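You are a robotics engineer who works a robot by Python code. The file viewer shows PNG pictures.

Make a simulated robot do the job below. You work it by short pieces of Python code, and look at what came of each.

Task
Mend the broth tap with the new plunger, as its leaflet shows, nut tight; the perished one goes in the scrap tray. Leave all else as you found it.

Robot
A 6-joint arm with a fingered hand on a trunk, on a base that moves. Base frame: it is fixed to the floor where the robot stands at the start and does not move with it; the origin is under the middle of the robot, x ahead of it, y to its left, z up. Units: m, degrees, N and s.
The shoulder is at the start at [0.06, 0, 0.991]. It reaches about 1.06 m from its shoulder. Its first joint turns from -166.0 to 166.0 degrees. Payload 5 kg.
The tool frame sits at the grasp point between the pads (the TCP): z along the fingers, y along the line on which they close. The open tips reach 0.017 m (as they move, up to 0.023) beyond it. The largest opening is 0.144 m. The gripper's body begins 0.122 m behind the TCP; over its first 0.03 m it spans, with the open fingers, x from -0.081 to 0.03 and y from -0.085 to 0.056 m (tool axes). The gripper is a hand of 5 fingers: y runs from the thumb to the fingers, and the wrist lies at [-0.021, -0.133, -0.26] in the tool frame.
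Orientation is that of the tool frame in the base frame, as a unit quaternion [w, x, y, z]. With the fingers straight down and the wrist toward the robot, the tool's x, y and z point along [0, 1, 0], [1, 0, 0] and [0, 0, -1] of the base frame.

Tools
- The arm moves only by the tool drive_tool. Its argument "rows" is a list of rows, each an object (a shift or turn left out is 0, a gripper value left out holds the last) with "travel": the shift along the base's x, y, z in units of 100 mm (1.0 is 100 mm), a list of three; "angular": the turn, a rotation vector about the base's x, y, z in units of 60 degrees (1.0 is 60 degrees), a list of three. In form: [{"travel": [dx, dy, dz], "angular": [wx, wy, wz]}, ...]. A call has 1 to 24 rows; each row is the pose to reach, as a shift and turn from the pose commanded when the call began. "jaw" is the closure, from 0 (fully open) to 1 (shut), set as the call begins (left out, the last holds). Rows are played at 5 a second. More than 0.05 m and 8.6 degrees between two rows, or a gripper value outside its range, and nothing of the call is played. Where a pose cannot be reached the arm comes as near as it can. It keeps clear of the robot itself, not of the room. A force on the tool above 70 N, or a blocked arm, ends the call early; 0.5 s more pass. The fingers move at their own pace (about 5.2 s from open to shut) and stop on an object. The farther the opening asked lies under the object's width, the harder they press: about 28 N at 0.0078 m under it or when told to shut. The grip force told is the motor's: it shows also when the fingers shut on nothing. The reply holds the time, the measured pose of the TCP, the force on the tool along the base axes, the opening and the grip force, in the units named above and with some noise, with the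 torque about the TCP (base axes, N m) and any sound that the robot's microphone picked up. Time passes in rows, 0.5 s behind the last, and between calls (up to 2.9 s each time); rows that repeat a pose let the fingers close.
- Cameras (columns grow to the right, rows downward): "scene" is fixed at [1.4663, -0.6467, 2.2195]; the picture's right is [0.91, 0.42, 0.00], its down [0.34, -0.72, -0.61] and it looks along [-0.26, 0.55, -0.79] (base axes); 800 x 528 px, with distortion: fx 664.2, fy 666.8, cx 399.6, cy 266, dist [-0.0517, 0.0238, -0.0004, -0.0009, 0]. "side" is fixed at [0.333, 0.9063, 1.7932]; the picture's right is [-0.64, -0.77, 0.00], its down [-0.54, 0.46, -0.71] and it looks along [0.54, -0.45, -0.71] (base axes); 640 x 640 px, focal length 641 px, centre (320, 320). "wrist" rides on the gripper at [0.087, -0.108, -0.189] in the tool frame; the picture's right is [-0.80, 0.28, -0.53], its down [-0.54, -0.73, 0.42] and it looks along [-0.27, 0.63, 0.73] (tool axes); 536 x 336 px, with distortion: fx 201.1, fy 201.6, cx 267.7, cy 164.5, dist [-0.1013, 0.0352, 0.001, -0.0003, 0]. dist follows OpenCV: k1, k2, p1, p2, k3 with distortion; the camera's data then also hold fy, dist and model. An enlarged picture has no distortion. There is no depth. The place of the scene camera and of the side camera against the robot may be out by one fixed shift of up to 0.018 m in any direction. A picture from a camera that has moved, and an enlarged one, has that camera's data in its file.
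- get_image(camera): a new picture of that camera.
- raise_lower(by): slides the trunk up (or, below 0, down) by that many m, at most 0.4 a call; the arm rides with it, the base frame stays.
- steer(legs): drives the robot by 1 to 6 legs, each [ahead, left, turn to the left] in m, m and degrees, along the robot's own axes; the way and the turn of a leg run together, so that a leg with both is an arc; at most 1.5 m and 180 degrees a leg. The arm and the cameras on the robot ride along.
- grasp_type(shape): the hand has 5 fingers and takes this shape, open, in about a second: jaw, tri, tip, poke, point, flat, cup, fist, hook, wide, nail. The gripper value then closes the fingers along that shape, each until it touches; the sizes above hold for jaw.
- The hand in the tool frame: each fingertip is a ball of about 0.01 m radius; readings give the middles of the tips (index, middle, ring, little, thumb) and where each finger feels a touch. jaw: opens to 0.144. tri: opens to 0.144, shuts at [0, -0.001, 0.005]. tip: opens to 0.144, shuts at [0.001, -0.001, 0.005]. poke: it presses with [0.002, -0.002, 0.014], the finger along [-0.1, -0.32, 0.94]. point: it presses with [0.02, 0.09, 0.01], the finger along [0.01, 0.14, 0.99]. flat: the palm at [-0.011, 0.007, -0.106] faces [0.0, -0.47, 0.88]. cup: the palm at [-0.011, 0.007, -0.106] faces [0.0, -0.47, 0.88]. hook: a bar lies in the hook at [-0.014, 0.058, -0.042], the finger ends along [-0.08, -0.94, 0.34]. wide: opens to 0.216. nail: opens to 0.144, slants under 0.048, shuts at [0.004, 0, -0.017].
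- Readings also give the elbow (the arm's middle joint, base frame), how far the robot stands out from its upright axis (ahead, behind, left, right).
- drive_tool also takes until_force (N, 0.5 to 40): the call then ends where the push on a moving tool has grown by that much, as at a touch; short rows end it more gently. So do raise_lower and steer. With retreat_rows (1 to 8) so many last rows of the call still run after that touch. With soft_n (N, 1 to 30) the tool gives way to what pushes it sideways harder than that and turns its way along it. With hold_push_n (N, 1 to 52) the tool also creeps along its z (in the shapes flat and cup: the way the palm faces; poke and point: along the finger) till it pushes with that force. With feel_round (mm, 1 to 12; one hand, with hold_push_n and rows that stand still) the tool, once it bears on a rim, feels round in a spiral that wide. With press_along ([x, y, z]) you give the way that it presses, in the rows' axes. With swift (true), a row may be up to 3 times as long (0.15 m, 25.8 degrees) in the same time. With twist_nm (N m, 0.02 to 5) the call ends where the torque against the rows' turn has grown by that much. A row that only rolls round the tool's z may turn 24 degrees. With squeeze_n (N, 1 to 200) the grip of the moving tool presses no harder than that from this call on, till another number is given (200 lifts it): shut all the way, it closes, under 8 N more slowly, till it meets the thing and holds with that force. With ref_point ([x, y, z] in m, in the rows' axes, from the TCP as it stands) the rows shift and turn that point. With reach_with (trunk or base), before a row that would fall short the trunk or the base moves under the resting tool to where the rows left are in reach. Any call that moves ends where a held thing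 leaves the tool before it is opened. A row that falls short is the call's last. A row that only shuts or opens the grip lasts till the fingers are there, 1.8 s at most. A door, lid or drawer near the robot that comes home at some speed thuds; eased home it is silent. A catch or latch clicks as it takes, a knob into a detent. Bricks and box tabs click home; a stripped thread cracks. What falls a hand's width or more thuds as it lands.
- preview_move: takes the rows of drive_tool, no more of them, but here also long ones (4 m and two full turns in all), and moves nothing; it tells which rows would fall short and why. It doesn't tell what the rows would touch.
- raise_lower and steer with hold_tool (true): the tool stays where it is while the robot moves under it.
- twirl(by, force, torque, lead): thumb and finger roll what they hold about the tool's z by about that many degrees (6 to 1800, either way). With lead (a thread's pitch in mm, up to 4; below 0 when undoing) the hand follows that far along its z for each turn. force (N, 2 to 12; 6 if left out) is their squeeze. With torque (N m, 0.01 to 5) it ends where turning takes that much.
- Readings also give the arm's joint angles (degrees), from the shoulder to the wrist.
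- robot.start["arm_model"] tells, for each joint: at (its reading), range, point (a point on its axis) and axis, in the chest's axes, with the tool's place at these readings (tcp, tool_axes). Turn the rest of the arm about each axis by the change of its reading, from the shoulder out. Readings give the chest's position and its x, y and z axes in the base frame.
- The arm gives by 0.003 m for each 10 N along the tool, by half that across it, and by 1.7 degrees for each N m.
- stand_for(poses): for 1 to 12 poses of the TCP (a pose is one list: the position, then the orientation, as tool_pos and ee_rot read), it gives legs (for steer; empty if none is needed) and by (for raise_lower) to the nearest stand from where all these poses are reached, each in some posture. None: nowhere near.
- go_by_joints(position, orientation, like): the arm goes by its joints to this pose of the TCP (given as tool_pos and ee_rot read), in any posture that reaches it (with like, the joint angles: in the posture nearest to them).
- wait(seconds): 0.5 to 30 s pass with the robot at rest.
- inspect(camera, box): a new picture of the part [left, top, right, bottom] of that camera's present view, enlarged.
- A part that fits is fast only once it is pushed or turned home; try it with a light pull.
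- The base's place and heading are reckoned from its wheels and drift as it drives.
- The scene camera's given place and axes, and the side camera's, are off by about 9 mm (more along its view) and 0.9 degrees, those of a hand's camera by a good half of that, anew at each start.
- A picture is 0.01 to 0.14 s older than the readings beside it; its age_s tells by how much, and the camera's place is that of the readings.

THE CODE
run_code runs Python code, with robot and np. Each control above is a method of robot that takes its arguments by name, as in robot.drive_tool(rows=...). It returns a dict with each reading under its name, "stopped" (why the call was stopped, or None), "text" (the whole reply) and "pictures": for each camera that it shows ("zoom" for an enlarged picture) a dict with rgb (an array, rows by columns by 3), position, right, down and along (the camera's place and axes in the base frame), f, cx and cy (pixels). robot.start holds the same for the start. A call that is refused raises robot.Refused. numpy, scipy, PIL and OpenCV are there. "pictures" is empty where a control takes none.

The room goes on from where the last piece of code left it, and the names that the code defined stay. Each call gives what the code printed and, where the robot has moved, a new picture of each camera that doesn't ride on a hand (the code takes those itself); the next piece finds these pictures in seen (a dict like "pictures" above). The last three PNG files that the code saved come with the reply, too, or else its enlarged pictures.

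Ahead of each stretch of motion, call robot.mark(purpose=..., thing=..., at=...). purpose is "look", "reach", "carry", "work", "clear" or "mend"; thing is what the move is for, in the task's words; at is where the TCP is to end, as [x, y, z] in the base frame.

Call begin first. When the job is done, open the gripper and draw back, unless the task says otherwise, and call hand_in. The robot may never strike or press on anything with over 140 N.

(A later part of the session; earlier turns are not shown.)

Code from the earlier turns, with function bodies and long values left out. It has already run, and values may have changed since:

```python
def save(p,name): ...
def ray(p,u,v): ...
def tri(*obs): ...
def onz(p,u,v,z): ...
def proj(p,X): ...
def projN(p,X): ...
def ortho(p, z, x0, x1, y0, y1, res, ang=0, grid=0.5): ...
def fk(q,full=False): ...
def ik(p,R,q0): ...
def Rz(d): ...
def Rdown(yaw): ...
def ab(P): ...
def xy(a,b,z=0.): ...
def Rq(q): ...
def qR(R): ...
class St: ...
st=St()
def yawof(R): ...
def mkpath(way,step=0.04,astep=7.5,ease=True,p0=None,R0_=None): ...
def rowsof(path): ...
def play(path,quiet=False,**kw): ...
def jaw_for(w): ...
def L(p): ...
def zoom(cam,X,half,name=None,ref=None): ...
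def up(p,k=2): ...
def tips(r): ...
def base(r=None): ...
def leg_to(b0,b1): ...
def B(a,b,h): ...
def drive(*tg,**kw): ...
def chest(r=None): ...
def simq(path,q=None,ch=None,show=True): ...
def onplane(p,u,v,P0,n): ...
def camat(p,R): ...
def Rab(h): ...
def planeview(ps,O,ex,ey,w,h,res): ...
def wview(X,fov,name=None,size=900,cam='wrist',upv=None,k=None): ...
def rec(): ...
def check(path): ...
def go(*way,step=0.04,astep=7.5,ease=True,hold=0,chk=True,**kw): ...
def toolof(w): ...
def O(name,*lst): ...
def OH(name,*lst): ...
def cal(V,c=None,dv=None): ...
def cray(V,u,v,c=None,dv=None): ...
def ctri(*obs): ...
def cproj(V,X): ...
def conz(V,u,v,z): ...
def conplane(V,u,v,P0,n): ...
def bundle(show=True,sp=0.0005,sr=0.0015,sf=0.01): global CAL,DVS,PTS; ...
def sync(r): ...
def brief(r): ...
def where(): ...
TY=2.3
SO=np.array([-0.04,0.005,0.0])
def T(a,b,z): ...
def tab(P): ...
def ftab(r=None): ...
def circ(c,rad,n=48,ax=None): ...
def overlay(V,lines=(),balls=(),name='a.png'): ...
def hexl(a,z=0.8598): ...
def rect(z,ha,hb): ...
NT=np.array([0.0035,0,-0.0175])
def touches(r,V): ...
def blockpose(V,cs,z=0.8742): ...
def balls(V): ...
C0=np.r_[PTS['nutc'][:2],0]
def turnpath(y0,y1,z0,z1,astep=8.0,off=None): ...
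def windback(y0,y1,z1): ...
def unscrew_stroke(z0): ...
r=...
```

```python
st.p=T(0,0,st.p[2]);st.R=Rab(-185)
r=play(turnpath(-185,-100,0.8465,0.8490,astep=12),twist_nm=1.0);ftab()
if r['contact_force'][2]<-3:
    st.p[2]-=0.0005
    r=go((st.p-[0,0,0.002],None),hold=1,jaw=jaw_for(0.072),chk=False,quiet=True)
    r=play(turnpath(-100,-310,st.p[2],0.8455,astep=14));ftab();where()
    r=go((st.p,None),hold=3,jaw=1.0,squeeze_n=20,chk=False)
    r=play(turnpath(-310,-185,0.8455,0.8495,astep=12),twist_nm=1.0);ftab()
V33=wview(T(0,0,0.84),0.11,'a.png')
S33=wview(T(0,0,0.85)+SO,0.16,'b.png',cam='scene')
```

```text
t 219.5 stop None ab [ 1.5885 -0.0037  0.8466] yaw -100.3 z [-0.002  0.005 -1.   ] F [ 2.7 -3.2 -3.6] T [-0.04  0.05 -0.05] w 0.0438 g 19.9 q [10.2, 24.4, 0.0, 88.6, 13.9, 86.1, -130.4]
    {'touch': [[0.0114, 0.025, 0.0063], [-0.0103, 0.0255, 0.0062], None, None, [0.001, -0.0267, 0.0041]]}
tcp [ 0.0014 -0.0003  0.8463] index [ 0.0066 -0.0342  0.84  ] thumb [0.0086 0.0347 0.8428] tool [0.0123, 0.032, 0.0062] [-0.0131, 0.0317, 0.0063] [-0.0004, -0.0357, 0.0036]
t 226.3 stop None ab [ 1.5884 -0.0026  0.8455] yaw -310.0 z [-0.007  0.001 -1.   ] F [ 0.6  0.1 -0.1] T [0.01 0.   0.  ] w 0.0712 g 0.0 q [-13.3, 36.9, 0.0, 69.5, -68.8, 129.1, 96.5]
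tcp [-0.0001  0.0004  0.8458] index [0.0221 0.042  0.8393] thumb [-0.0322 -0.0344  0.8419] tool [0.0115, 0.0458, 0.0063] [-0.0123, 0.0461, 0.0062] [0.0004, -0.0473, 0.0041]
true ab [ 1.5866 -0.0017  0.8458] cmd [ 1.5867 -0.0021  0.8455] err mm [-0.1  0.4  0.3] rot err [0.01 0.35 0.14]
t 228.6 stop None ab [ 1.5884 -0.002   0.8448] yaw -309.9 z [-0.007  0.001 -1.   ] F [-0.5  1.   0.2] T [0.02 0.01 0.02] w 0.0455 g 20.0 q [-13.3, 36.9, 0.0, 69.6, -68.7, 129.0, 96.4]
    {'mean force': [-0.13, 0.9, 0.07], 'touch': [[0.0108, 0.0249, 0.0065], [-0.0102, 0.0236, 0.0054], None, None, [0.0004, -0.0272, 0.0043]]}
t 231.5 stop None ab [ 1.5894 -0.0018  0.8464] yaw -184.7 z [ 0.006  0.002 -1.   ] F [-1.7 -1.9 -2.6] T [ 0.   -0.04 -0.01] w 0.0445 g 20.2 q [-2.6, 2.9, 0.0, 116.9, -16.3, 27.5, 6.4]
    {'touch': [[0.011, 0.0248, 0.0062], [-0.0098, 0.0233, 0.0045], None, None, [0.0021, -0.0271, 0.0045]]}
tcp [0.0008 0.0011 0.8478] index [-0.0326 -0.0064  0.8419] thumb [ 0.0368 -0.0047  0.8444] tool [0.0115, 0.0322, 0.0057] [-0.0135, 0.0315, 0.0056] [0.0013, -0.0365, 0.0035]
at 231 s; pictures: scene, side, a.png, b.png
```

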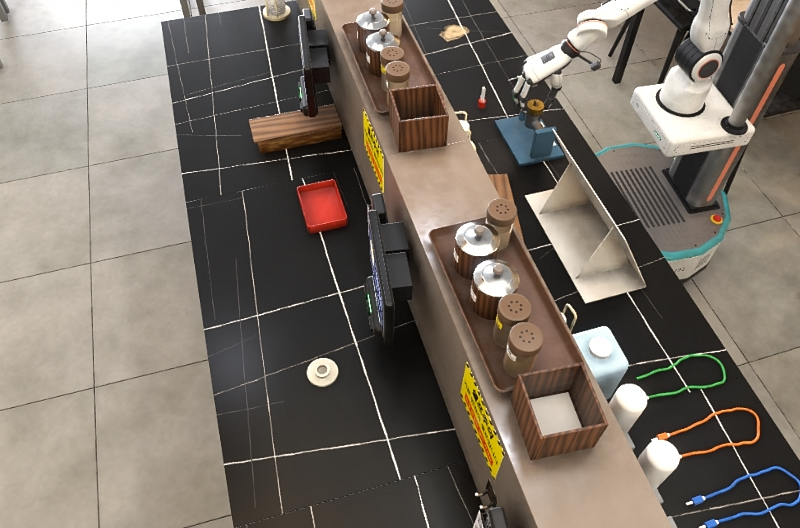

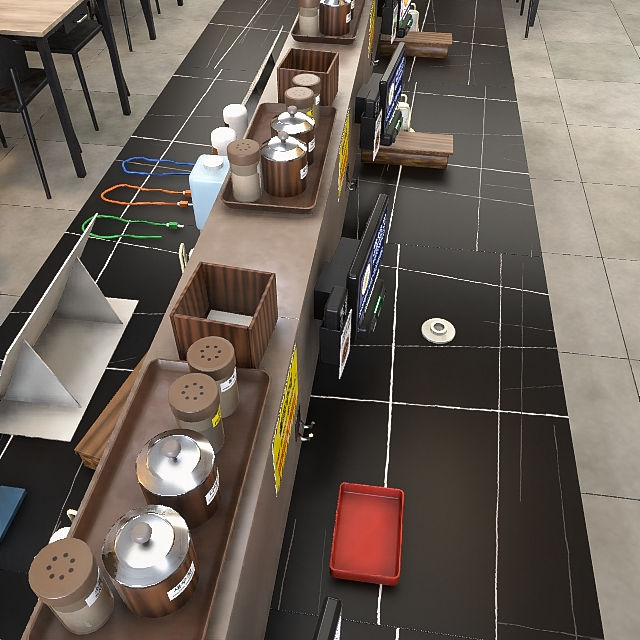

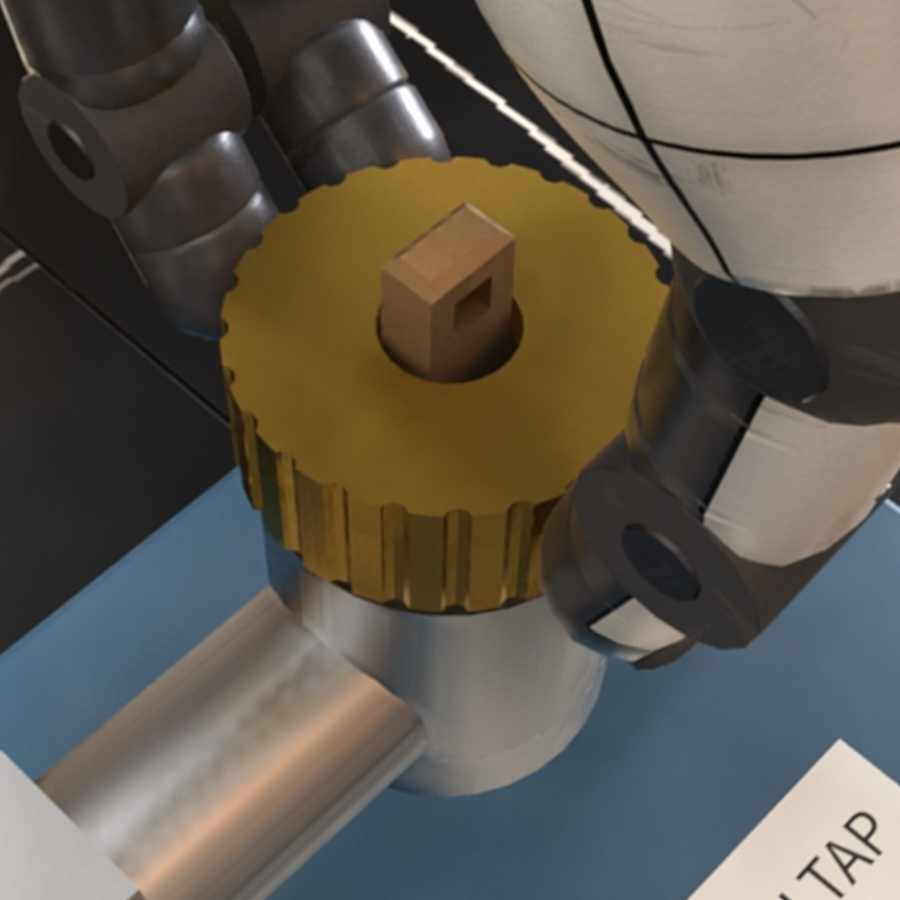

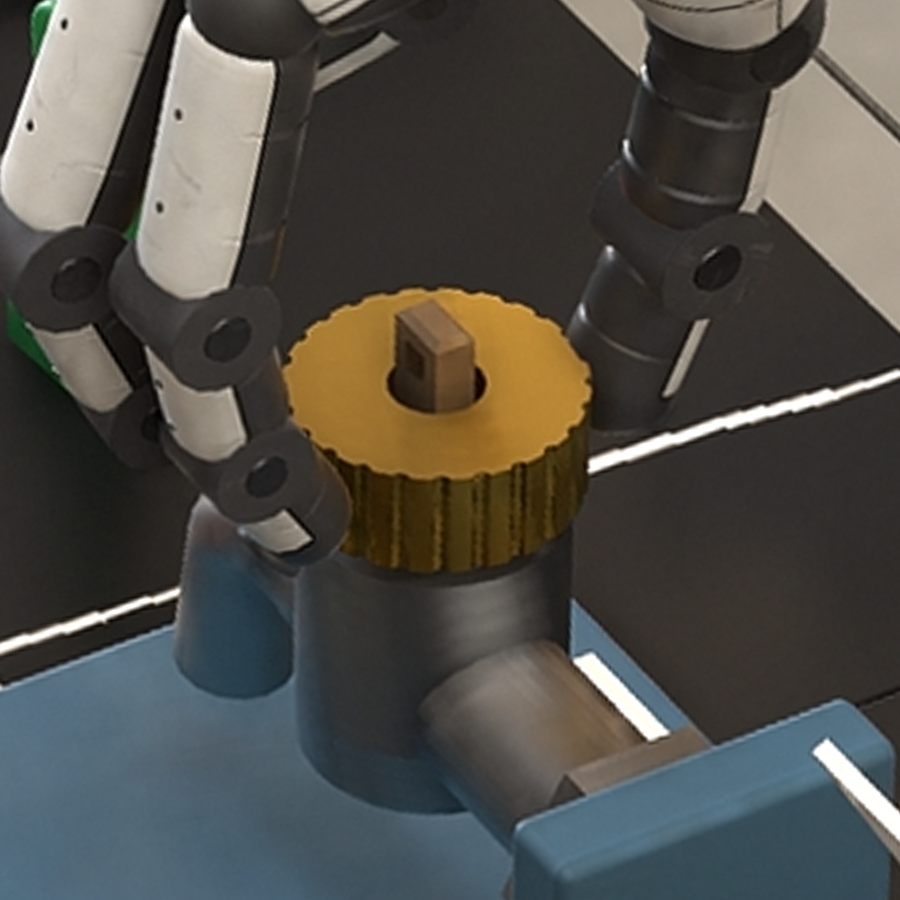

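```python
r=play(turnpath(-185,-100,0.8495,0.8515,astep=12),twist_nm=1.0);ftab()
if r['contact_force'][2]<-3:
    r=go((st.p-[0,0,0.003],None),hold=1,jaw=jaw_for(0.072),chk=False,quiet=True)
    r=play(turnpath(-100,-310,st.p[2],0.847,astep=14));ftab();where()
    r=go((st.p,None),hold=3,jaw=1.0,squeeze_n=20,chk=False)
    r=play(turnpath(-310,-185,0.847,0.852,astep=12),twist_nm=1.0);ftab()
V34=wview(T(0,0,0.84),0.11,'a.png')
S34=wview(T(0,0,0.85)+SO,0.16,'b.png',cam='scene')
```

```text
t 233.7 stop None ab [ 1.5884 -0.0019  0.8475] yaw -100.0 z [-0.001  0.007 -1.   ] F [ 1.2 -3.8 -5.5] T [-0.08  0.06 -0.02] w 0.0431 g 20.4 q [10.1, 24.2, 0.0, 88.6, 13.8, 85.9, -130.3]
    {'touch': [[0.0115, 0.0254, 0.0056], [-0.0087, 0.025, 0.0065], None, None, [0.0022, -0.0272, 0.0045]]}
tcp [0.0015 0.001  0.8476] index [ 0.0066 -0.0338  0.8405] thumb [0.0098 0.0351 0.8442] tool [0.0124, 0.0329, 0.0068] [-0.0123, 0.0327, 0.0065] [0.0008, -0.0351, 0.0037]
t 240.5 stop None ab [ 1.5885 -0.0034  0.8486] yaw -310.5 z [-0.004  0.001 -1.   ] F [-0.  -0.6  0.3] T [ 0.02 -0.02  0.  ] w 0.0725 g 0.1 q [-13.3, 37.0, 0.0, 69.1, -69.3, 130.0, 96.1]
tcp [ 0.0015 -0.0001  0.8479] index [0.0234 0.0422 0.8432] thumb [-0.0313 -0.0356  0.8438] tool [0.0124, 0.046, 0.0046] [-0.0119, 0.0467, 0.0052] [0.0002, -0.0483, 0.0042]
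true ab [ 1.5882 -0.0021  0.8479] cmd [ 1.5867 -0.0021  0.847 ] err mm [ 1.5 -0.1  0.9] rot err [-0.01  0.25 -0.22]
t 243.0 stop None ab [ 1.588  -0.0024  0.847 ] yaw -310.2 z [-0.002  0.004 -1.   ] F [-0.3  0.3 -0.9] T [-0.01 -0.01  0.04] w 0.0454 g 20.1 q [-13.3, 37.2, 0.0, 68.8, -69.4, 130.1, 95.7]
    {'mean force': [-0.11, -0.07, 0.0], 'touch': [[0.0108, 0.0261, 0.0062], [-0.0099, 0.0255, 0.0056], None, None, [0.0024, -0.027, 0.0037]]}
t 245.8 stop None ab [ 1.5874 -0.0029  0.8508] yaw -185.0 z [ 0.006  0.    -1.   ] F [-0.   0.3 -2.5] T [ 0.   -0.03 -0.01] w 0.0453 g 20.3 q [-2.6, 2.9, 0.0, 116.1, -16.3, 28.7, 6.1]
    {'touch': [[0.0105, 0.0261, 0.0047], [-0.01, 0.0251, 0.0049], None, None, [0.0018, -0.0262, 0.0043]]}
tcp [-0.0005 -0.0006  0.8508] index [-0.0351 -0.0083  0.8452] thumb [ 0.0342 -0.0048  0.8469] tool [0.012, 0.0334, 0.0053] [-0.0122, 0.0321, 0.0061] [-0.0003, -0.0349, 0.0042]
at 246 s; pictures: scene, side, a.png, b.png
```

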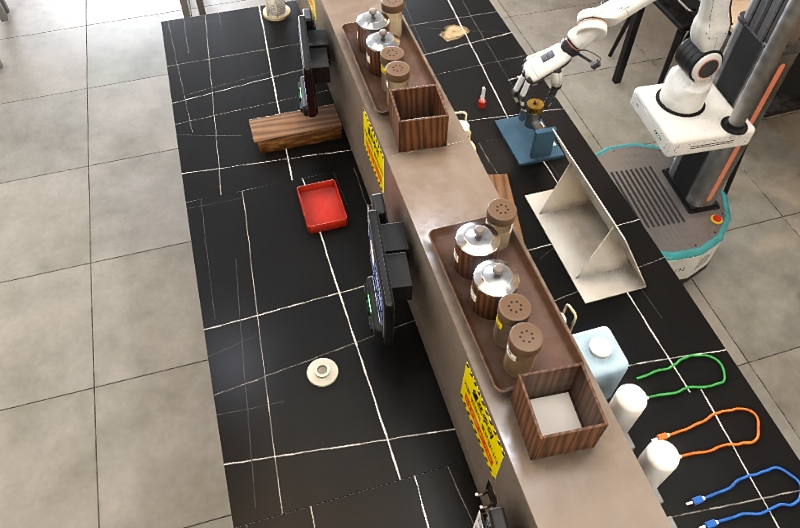

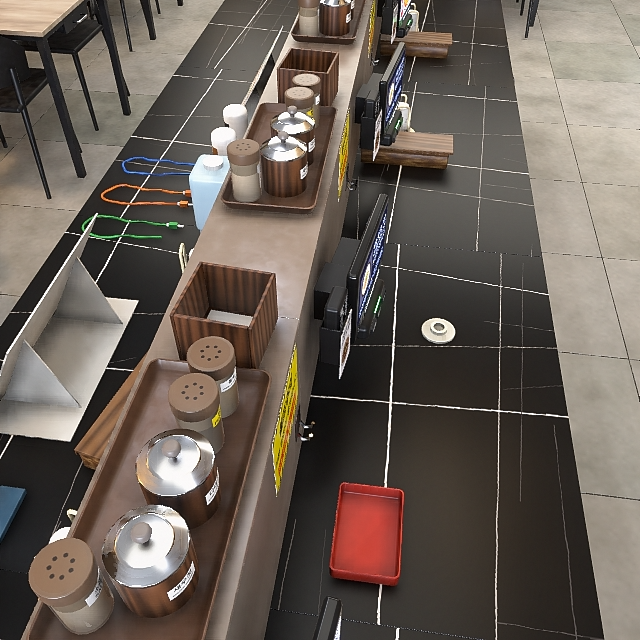

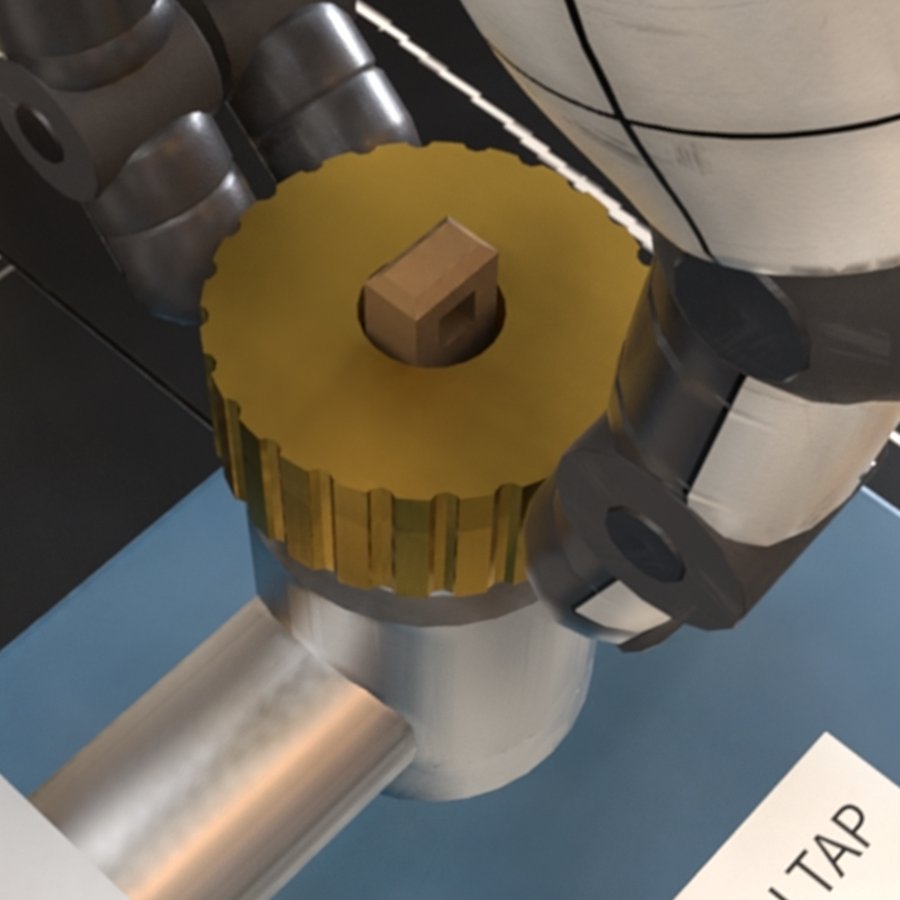

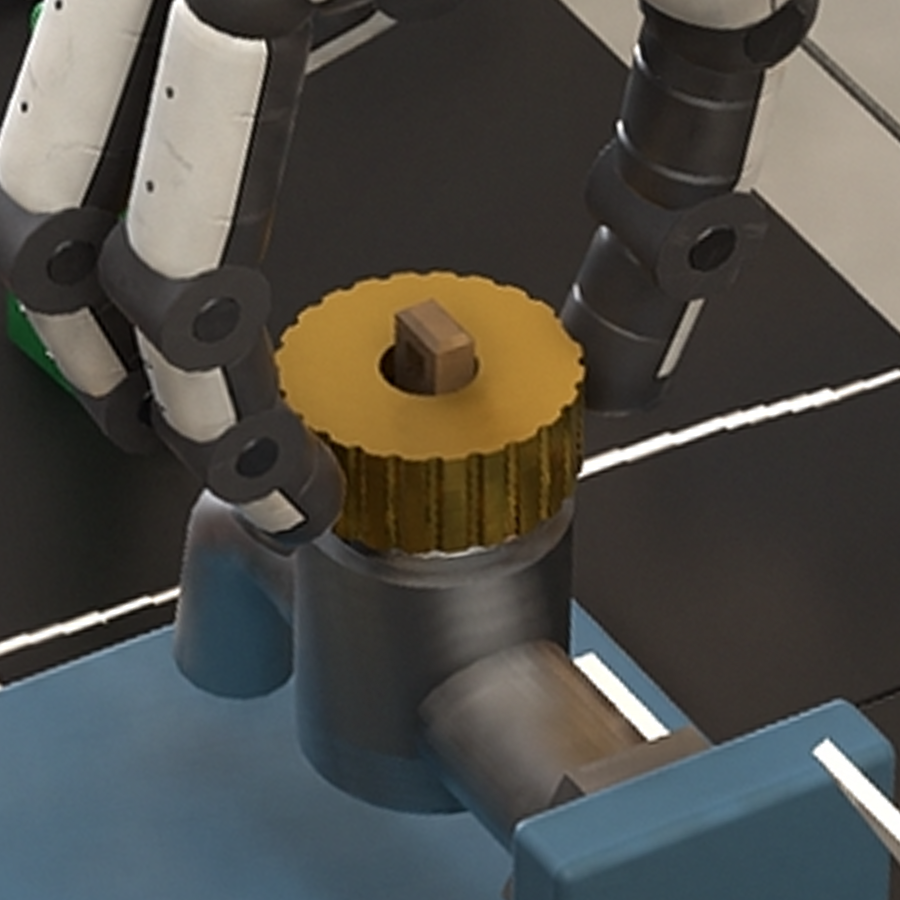

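```python
NUTP=xy(1.52,0.35,0.716)
robot.mark(purpose='carry',thing='nut',at=L(NUTP))
r=go((T(0.0008,0,0.856),None),(T(0.0008,0,0.897),None),step=0.008,ease=False,until_force=6);ftab()
V35=wview(T(0,0,0.85),0.13,'a.png')
S35=wview(T(0,0,0.85)+SO,0.16,'b.png',cam='scene')
```

```text
t 248.3 stop None ab [ 1.5897 -0.0024  0.8968] yaw -185.3 z [ 0.004 -0.005 -1.   ] F [ 0.6 -0.1 -2.3] T [-0.    0.01 -0.01] w 0.0452 g 20.2 q [-2.5, 0.0, 0.0, 112.7, -16.4, 35.9, 2.4]
    {'touch': [[0.0102, 0.0262, 0.004], [-0.0098, 0.0251, 0.0049], None, None, [0.0009, -0.0271, 0.0045]]}
tcp [ 0.0016 -0.0002  0.8973] index [-0.0331 -0.0077  0.8918] thumb [ 0.0362 -0.0032  0.893 ] tool [0.012, 0.0334, 0.0053] [-0.0132, 0.032, 0.0049] [-0.0016, -0.0347, 0.0045]
at 248 s; pictures: scene, side, a.png, b.png
```

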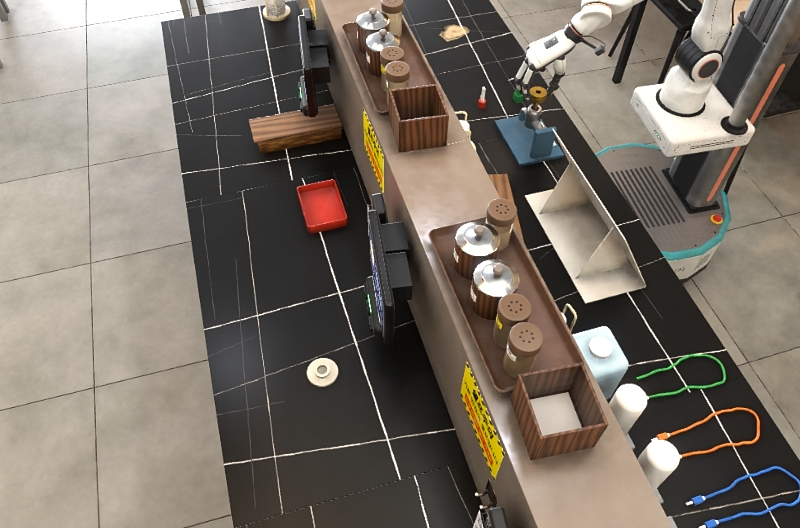

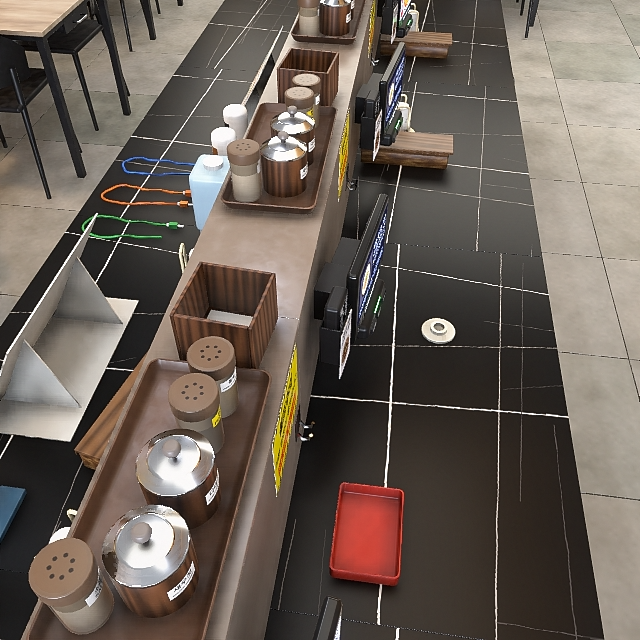

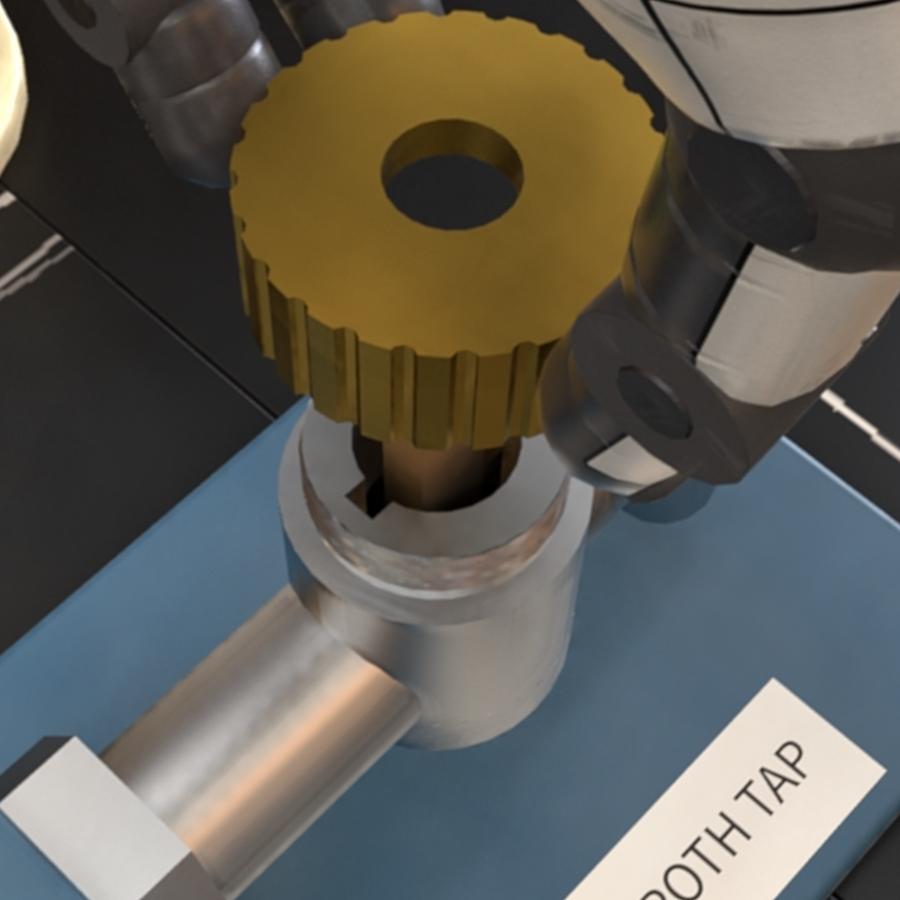

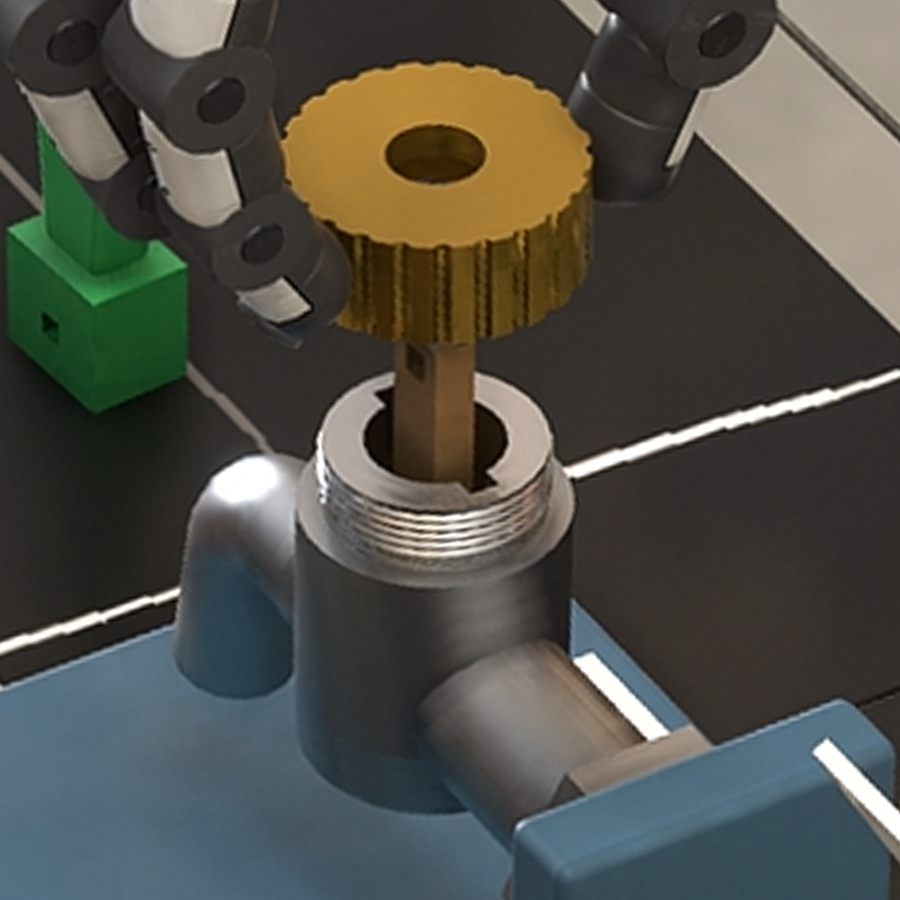

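```python
r=go((xy(1.555,0.2,0.895),None),(xy(1.525,0.33,0.84),Rab(-195)),(NUTP+[0,0,0.06],None),(NUTP+[0,0,0.010],None));where()
r=go((NUTP+[0,0,-0.012],None),step=0.002,ease=False,until_force=3);p,R=where();print(r['fingertips'])
st.p=np.r_[NUTP[:2],p[2]];st.R=Rab(-195);NUT_T=(p,R)
V36=wview(st.p,0.13,'a.png')
robot.mark(purpose='clear',thing='nut',at=L(st.p+[0,0,0.12]))
r=go((st.p+[0,0,0.001],None),hold=1,jaw=jaw_for(0.078),chk=False);print(r['fingertips'])
V37=wview(st.p,0.13,'b.png')
```

```text
t 251.9 stop None ab [1.5207 0.3494 0.7271] yaw -195.2 z [ 0.004 -0.005 -1.   ] F [ 0.5 -0.5 -3. ] T [-0.01 -0.01 -0.02] w 0.0452 g 20.2 q [31.2, 35.1, 0.0, 90.2, 23.0, 25.1, -47.8]
    {'touch': [[0.0099, 0.0254, 0.0052], [-0.0103, 0.0255, 0.0047], None, None, [0.0, -0.0267, 0.0039]]}
true ab [1.5197 0.3496 0.7257] cmd [1.52  0.35  0.726] err mm [-0.3 -0.4 -0.3] rot err [-0.28 -0.09 -0.12]
t 253.8 stop stopped in row 7: the force on the tool changed by as much as was asked; the commanded pose now lies on the row's line, as far along as the tool got ab [1.5214 0.3506 0.7171] yaw -195.2 z [ 0.004 -0.005 -1.   ] F [-0.5 -0.6 -1.8] T [0.01 0.02 0.02] w 0.0453 g 20.2 q [31.2, 35.8, 0.0, 90.6, 24.8, 24.0, -49.2]
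    {'touch': [[0.0105, 0.025, 0.0061], [-0.011, 0.0243, 0.0057], None, None, [0.0008, -0.027, 0.0045]], 'stopped in row 7': "the force on the tool changed by as much as was asked; the commanded pose now lies on the row's line, as far along as the tool got"}
true ab [1.5207 0.3484 0.7165] cmd [1.5214 0.3506 0.7171] err mm [-0.7 -2.2 -0.6] rot err [0.08 0.03 0.27]
[[0.012, 0.0334, 0.0053], [-0.0132, 0.032, 0.0049], [-0.0358, -0.0054, -0.0935], [-0.0532, -0.0075, -0.1003], [0.0005, -0.0347, 0.0044]]
t 254.7 stop None ab [1.5217 0.3507 0.7178] yaw -195.2 z [ 0.004 -0.005 -1.   ] F [-0.3 -0.7 -0.4] T [ 0.03 -0.03  0.  ] w 0.0518 g 0.0 q [31.2, 35.8, 0.0, 90.6, 24.7, 24.0, -49.1]
[[0.0119, 0.0363, 0.0054], [-0.0135, 0.0361, 0.0061], [-0.0358, -0.0065, -0.0932], [-0.0532, -0.0075, -0.1003], [-0.0003, -0.0387, 0.0054]]
at 255 s; pictures: scene, side, a.png, b.png
```

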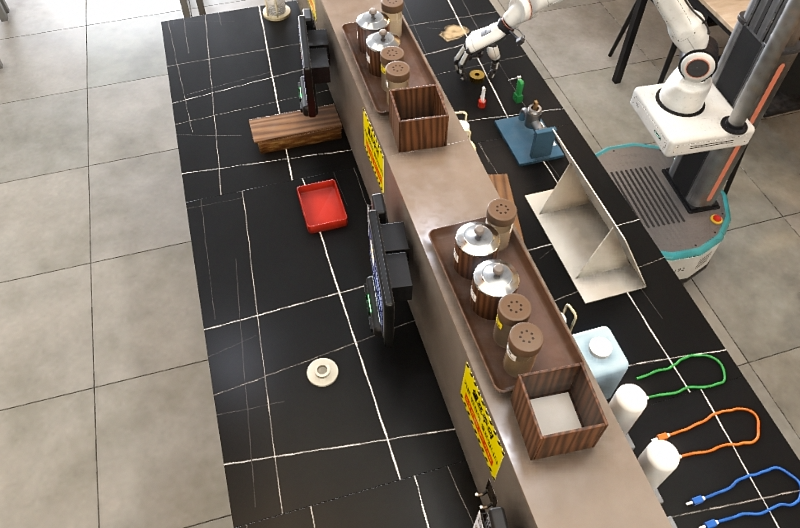

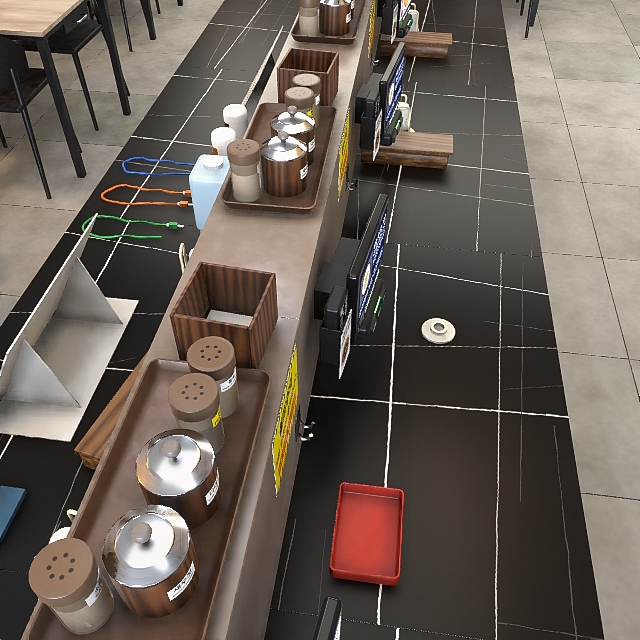

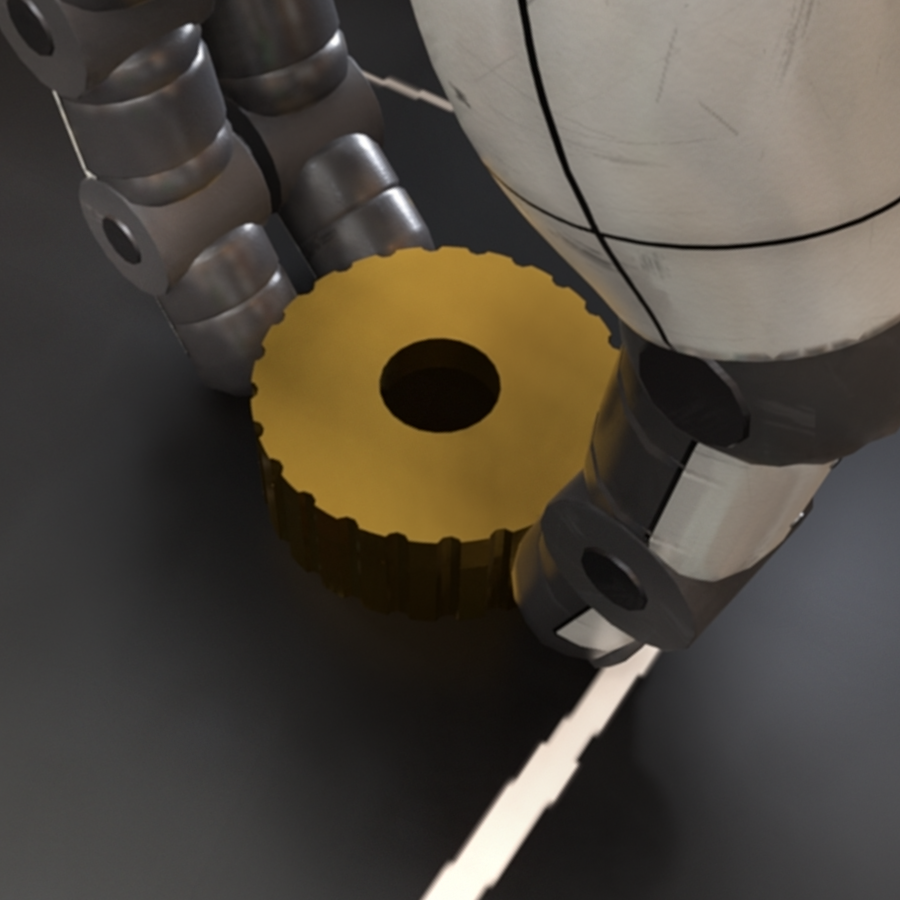

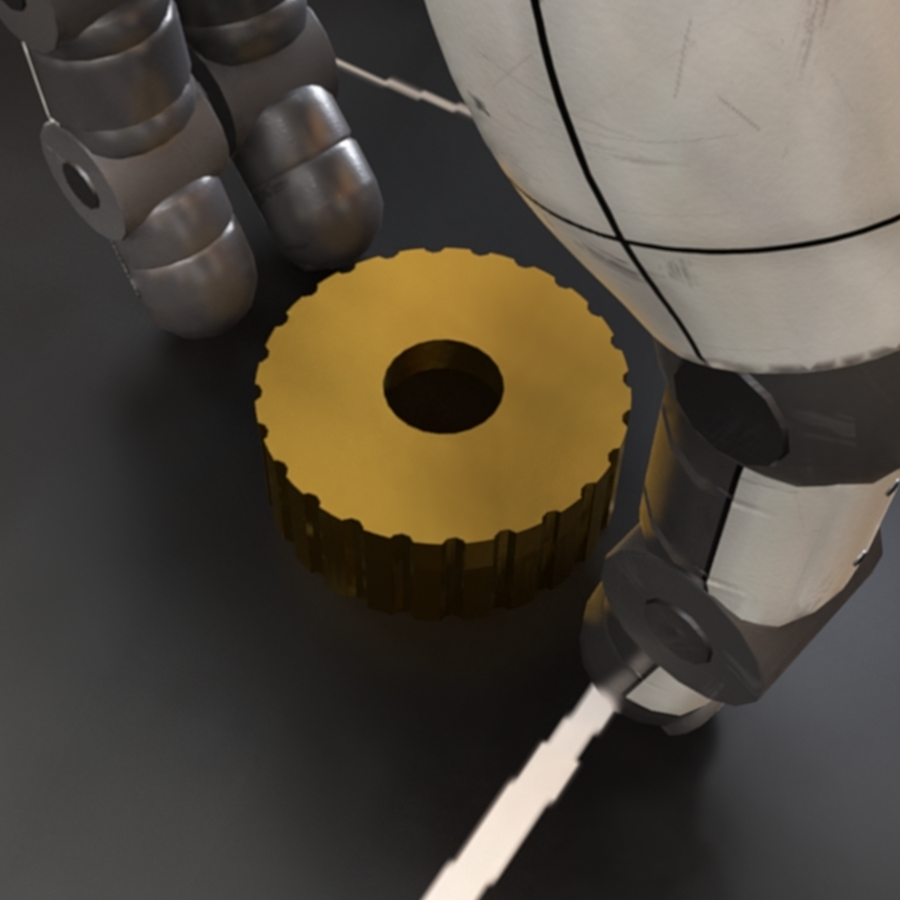

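```python
Rs=Rab(-180+TY-4)
OG=T(0,0,0.8535)-Rs@NT
r=go((st.p+[0,0,0.05],None),(xy(1.53,0.32,0.85),None),jaw=jaw_for(0.11))
robot.mark(purpose='reach',thing='perished plunger',at=L(OG))
r=robot.grasp_type(shape='nail');st.last=r
r=go((xy(1.57,0.12,0.90),None),(OG+[0,0,0.055],Rs),(OG+[0,0,0.04],None),jaw=jaw_for(0.028),step=0.02);F=ftab();where()
V38=wview(T(0,0,0.85),0.11,'a.png')
S38=wview(T(0,0,0.86)+SO,0.12,'b.png',cam='scene')
```

```text
t 256.4 stop None ab [1.5303 0.3187 0.8492] yaw -195.2 z [ 0.002 -0.001 -1.   ] F [0.3 0.8 0.1] T [ 0.01  0.01 -0.02] w 0.1109 g 0.1 q [29.0, 23.2, 0.0, 89.9, 7.8, 37.3, -36.5]
t 262.7 stop None ab [ 1.5878 -0.0002  0.8755] yaw -182.0 z [ 0.002 -0.006 -1.   ] F [-0.1 -0.4  1. ] T [ 0.01 -0.01 -0.02] w 0.0273 g 0.2 q [-1.1, 1.4, 0.0, 114.3, -10.1, 32.0, -4.7]
tcp [0.0005 0.0031 0.8772] index [-0.0237  0.001   0.8935] thumb [ 0.0255 -0.0016  0.895 ] tool [0.0039, 0.0238, -0.0164] [-0.0117, -0.006, -0.0667] [0.0028, -0.0254, -0.0176]
true ab [1.5871 0.001  0.8772] cmd [1.5868 0.0014 0.876 ] err mm [ 0.3 -0.4  1.2] rot err [-0.2  -0.37 -0.34]
at 263 s; pictures: scene, side, a.png, b.png
```

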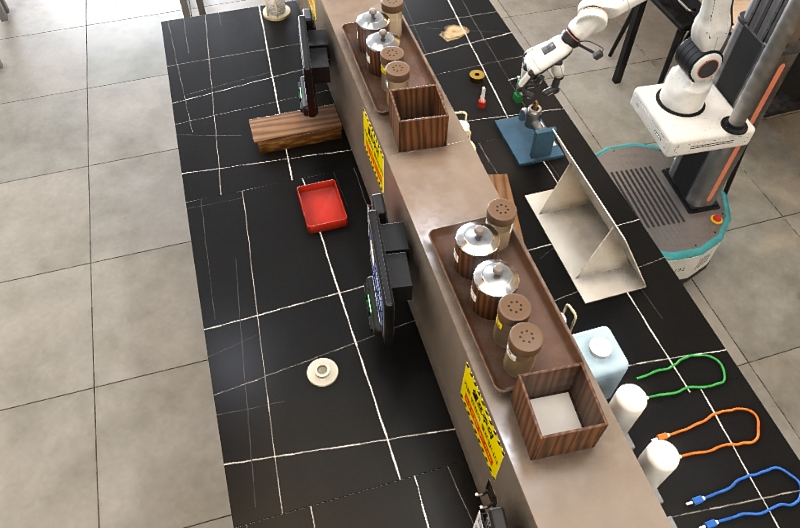

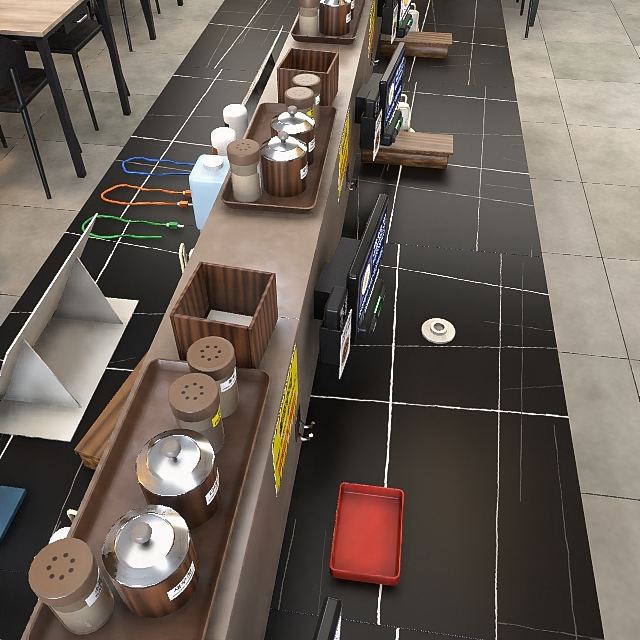

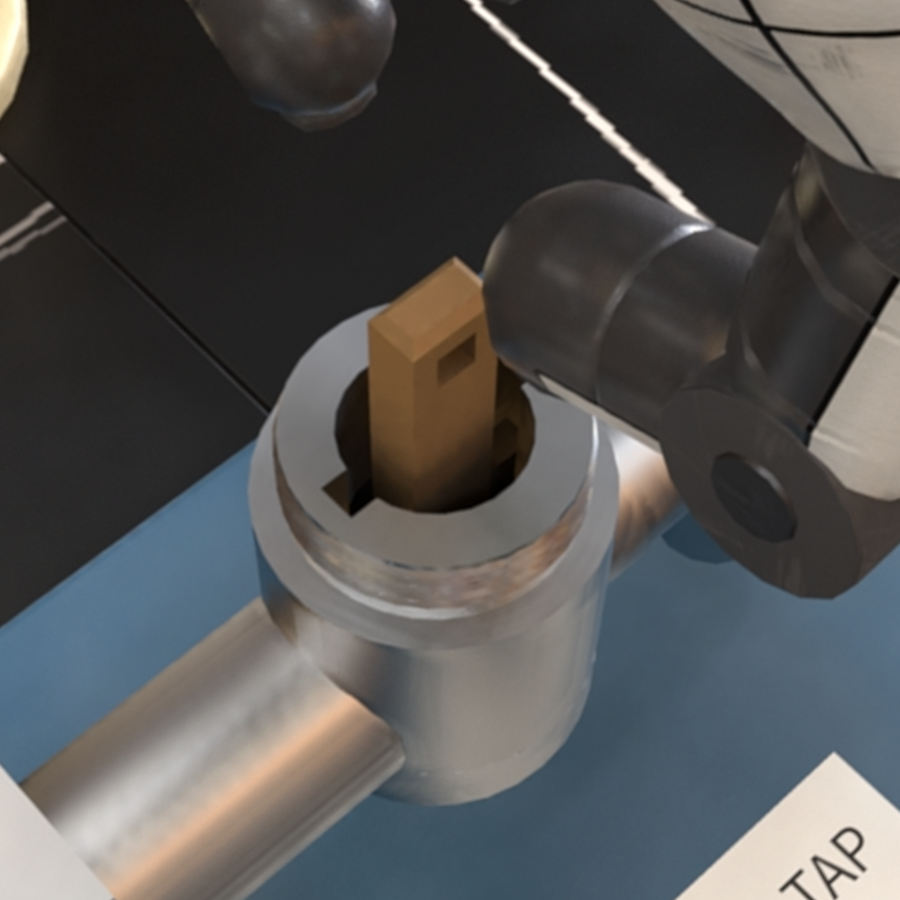

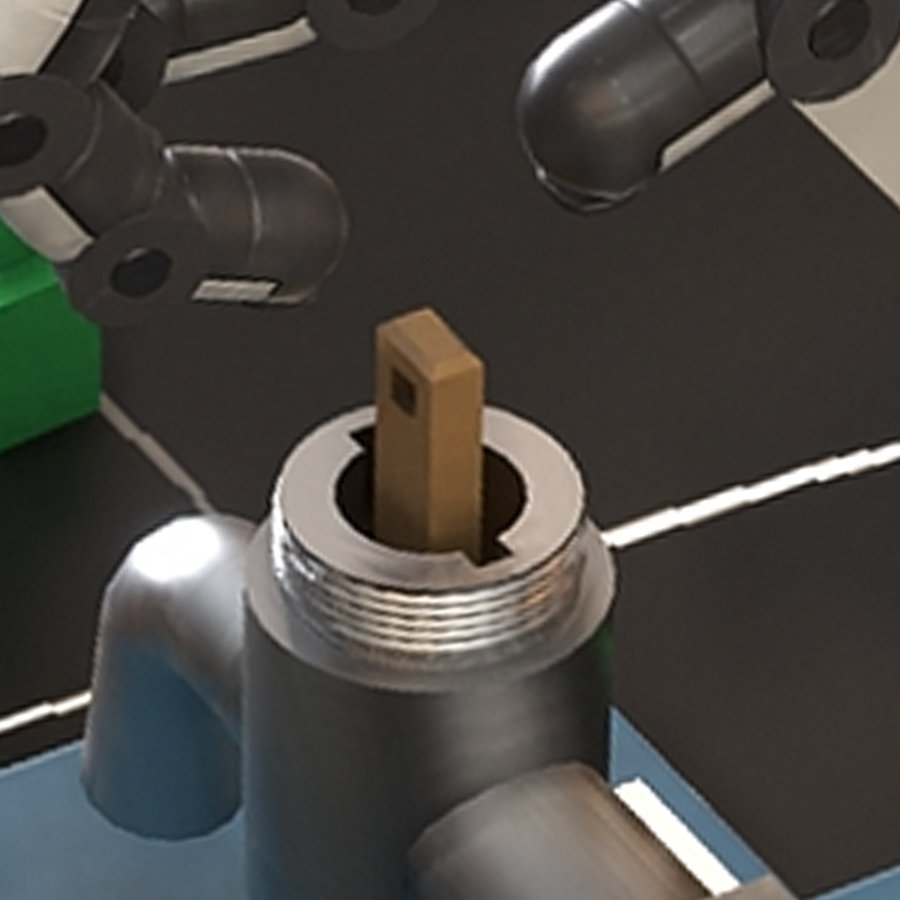

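```python
def ptri(name,*obs):
    t,e=ctri(*obs);print(name,tab(t),e);return t
def onaxis(V,u,v):
    o,d=cray(V,u,v);s=((C0-o)[:2]@d[:2])/(d[:2]@d[:2]);return tab(o+s*d)
ptri('bore',(V38,435,434),(S38,431,495));print(onaxis(S38,431,495),onaxis(S38,430,339))
ptri('stem top',(V38,434,303),(S38,430,339))
for a,b in[((322,488),(480,567)),((351,518),(515,552)),((369,324),(429,379)),((413,362),(484,369))]: ptri('slot/stem',(V38,*a),(S38,*b))
print([tab(conz(S38,*c,0.839)) for c in[(480,567),(515,552),(349,436),(335,495),(527,495)]])
r=go((OG,None),step=0.015);F=ftab();where()
r=go((st.p,None),hold=5,jaw=1.0,squeeze_n=14,chk=False);F=ftab()
V39=wview(T(0,0,0.85),0.11,'a.png');touches(r,V39)
S39=wview(T(0,0,0.86)+SO,0.12,'b.png',cam='scene')
```

```text
bore [-0.0001 -0.0004  0.8384] [0.0001, 0.0001]
[ 0.     -0.      0.8381] [-0.0002  0.0001  0.865 ]
stem top [-0.0008 -0.0004  0.8659] [0.0003, 0.0003]
slot/stem [-0.0031 -0.0174  0.8393] [0.0003, 0.0003]
slot/stem [ 0.0026 -0.0174  0.8394] [0.0001, 0.0001]
slot/stem [-0.0047 -0.0072  0.8648] [0.0001, 0.0001]
slot/stem [ 0.0031 -0.0075  0.8642] [0.0006, 0.0006]
[array([-0.0029, -0.0175,  0.839 ]), array([ 0.0028, -0.0172,  0.839 ]), array([-0.0035,  0.0157,  0.839 ]), array([-0.0117,  0.0057,  0.839 ]), array([ 0.0106, -0.0076,  0.839 ])]
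t 263.9 stop None ab [1.5884 0.0019 0.8366] yaw -182.0 z [ 0.008 -0.003 -1.   ] F [ 0.1 -0.8 -0.8] T [ 0.01 -0.02  0.01] w 0.0273 g 0.0 q [-1.1, 3.9, 0.0, 117.3, -8.9, 25.6, -2.7]
tcp [0.0007 0.0034 0.8365] index [-0.0234  0.0013  0.8528] thumb [ 0.0257 -0.0012  0.8544] tool [0.0039, 0.0238, -0.0164] [-0.0117, -0.006, -0.0667] [0.0028, -0.0254, -0.0176]
true ab [1.5873 0.0013 0.8365] cmd [1.5868 0.0014 0.836 ] err mm [ 0.5 -0.1  0.5] rot err [-0.25 -0.47 -0.27]
t 266.4 stop None ab [1.5878 0.002  0.8368] yaw -182.0 z [ 0.004 -0.005 -1.   ] F [-2.2 -0.8 -0.6] T [0.02 0.06 0.05] w 0.002 g 13.8 q [-1.1, 3.9, 0.0, 117.3, -8.8, 25.4, -2.6]
    {'mean force': [-0.88, -0.6, 0.06], 'touch': [[0.0012, 0.0033, -0.0106], None, None, None, [0.0041, -0.005, -0.0187]]}
tcp [0.0002 0.0034 0.8367] index [-0.0094 -0.0007  0.8526] thumb [ 0.0137 -0.001   0.8541] tool [0.0049, 0.0092, -0.0159] [-0.0121, -0.0043, -0.0827] [0.0035, -0.0138, -0.0173]
touch 0 [-0.0032  0.0025  0.8473]
touch 4 [ 0.0048 -0.0009  0.8555]
at 266 s; pictures: scene, side, a.png, b.png
```

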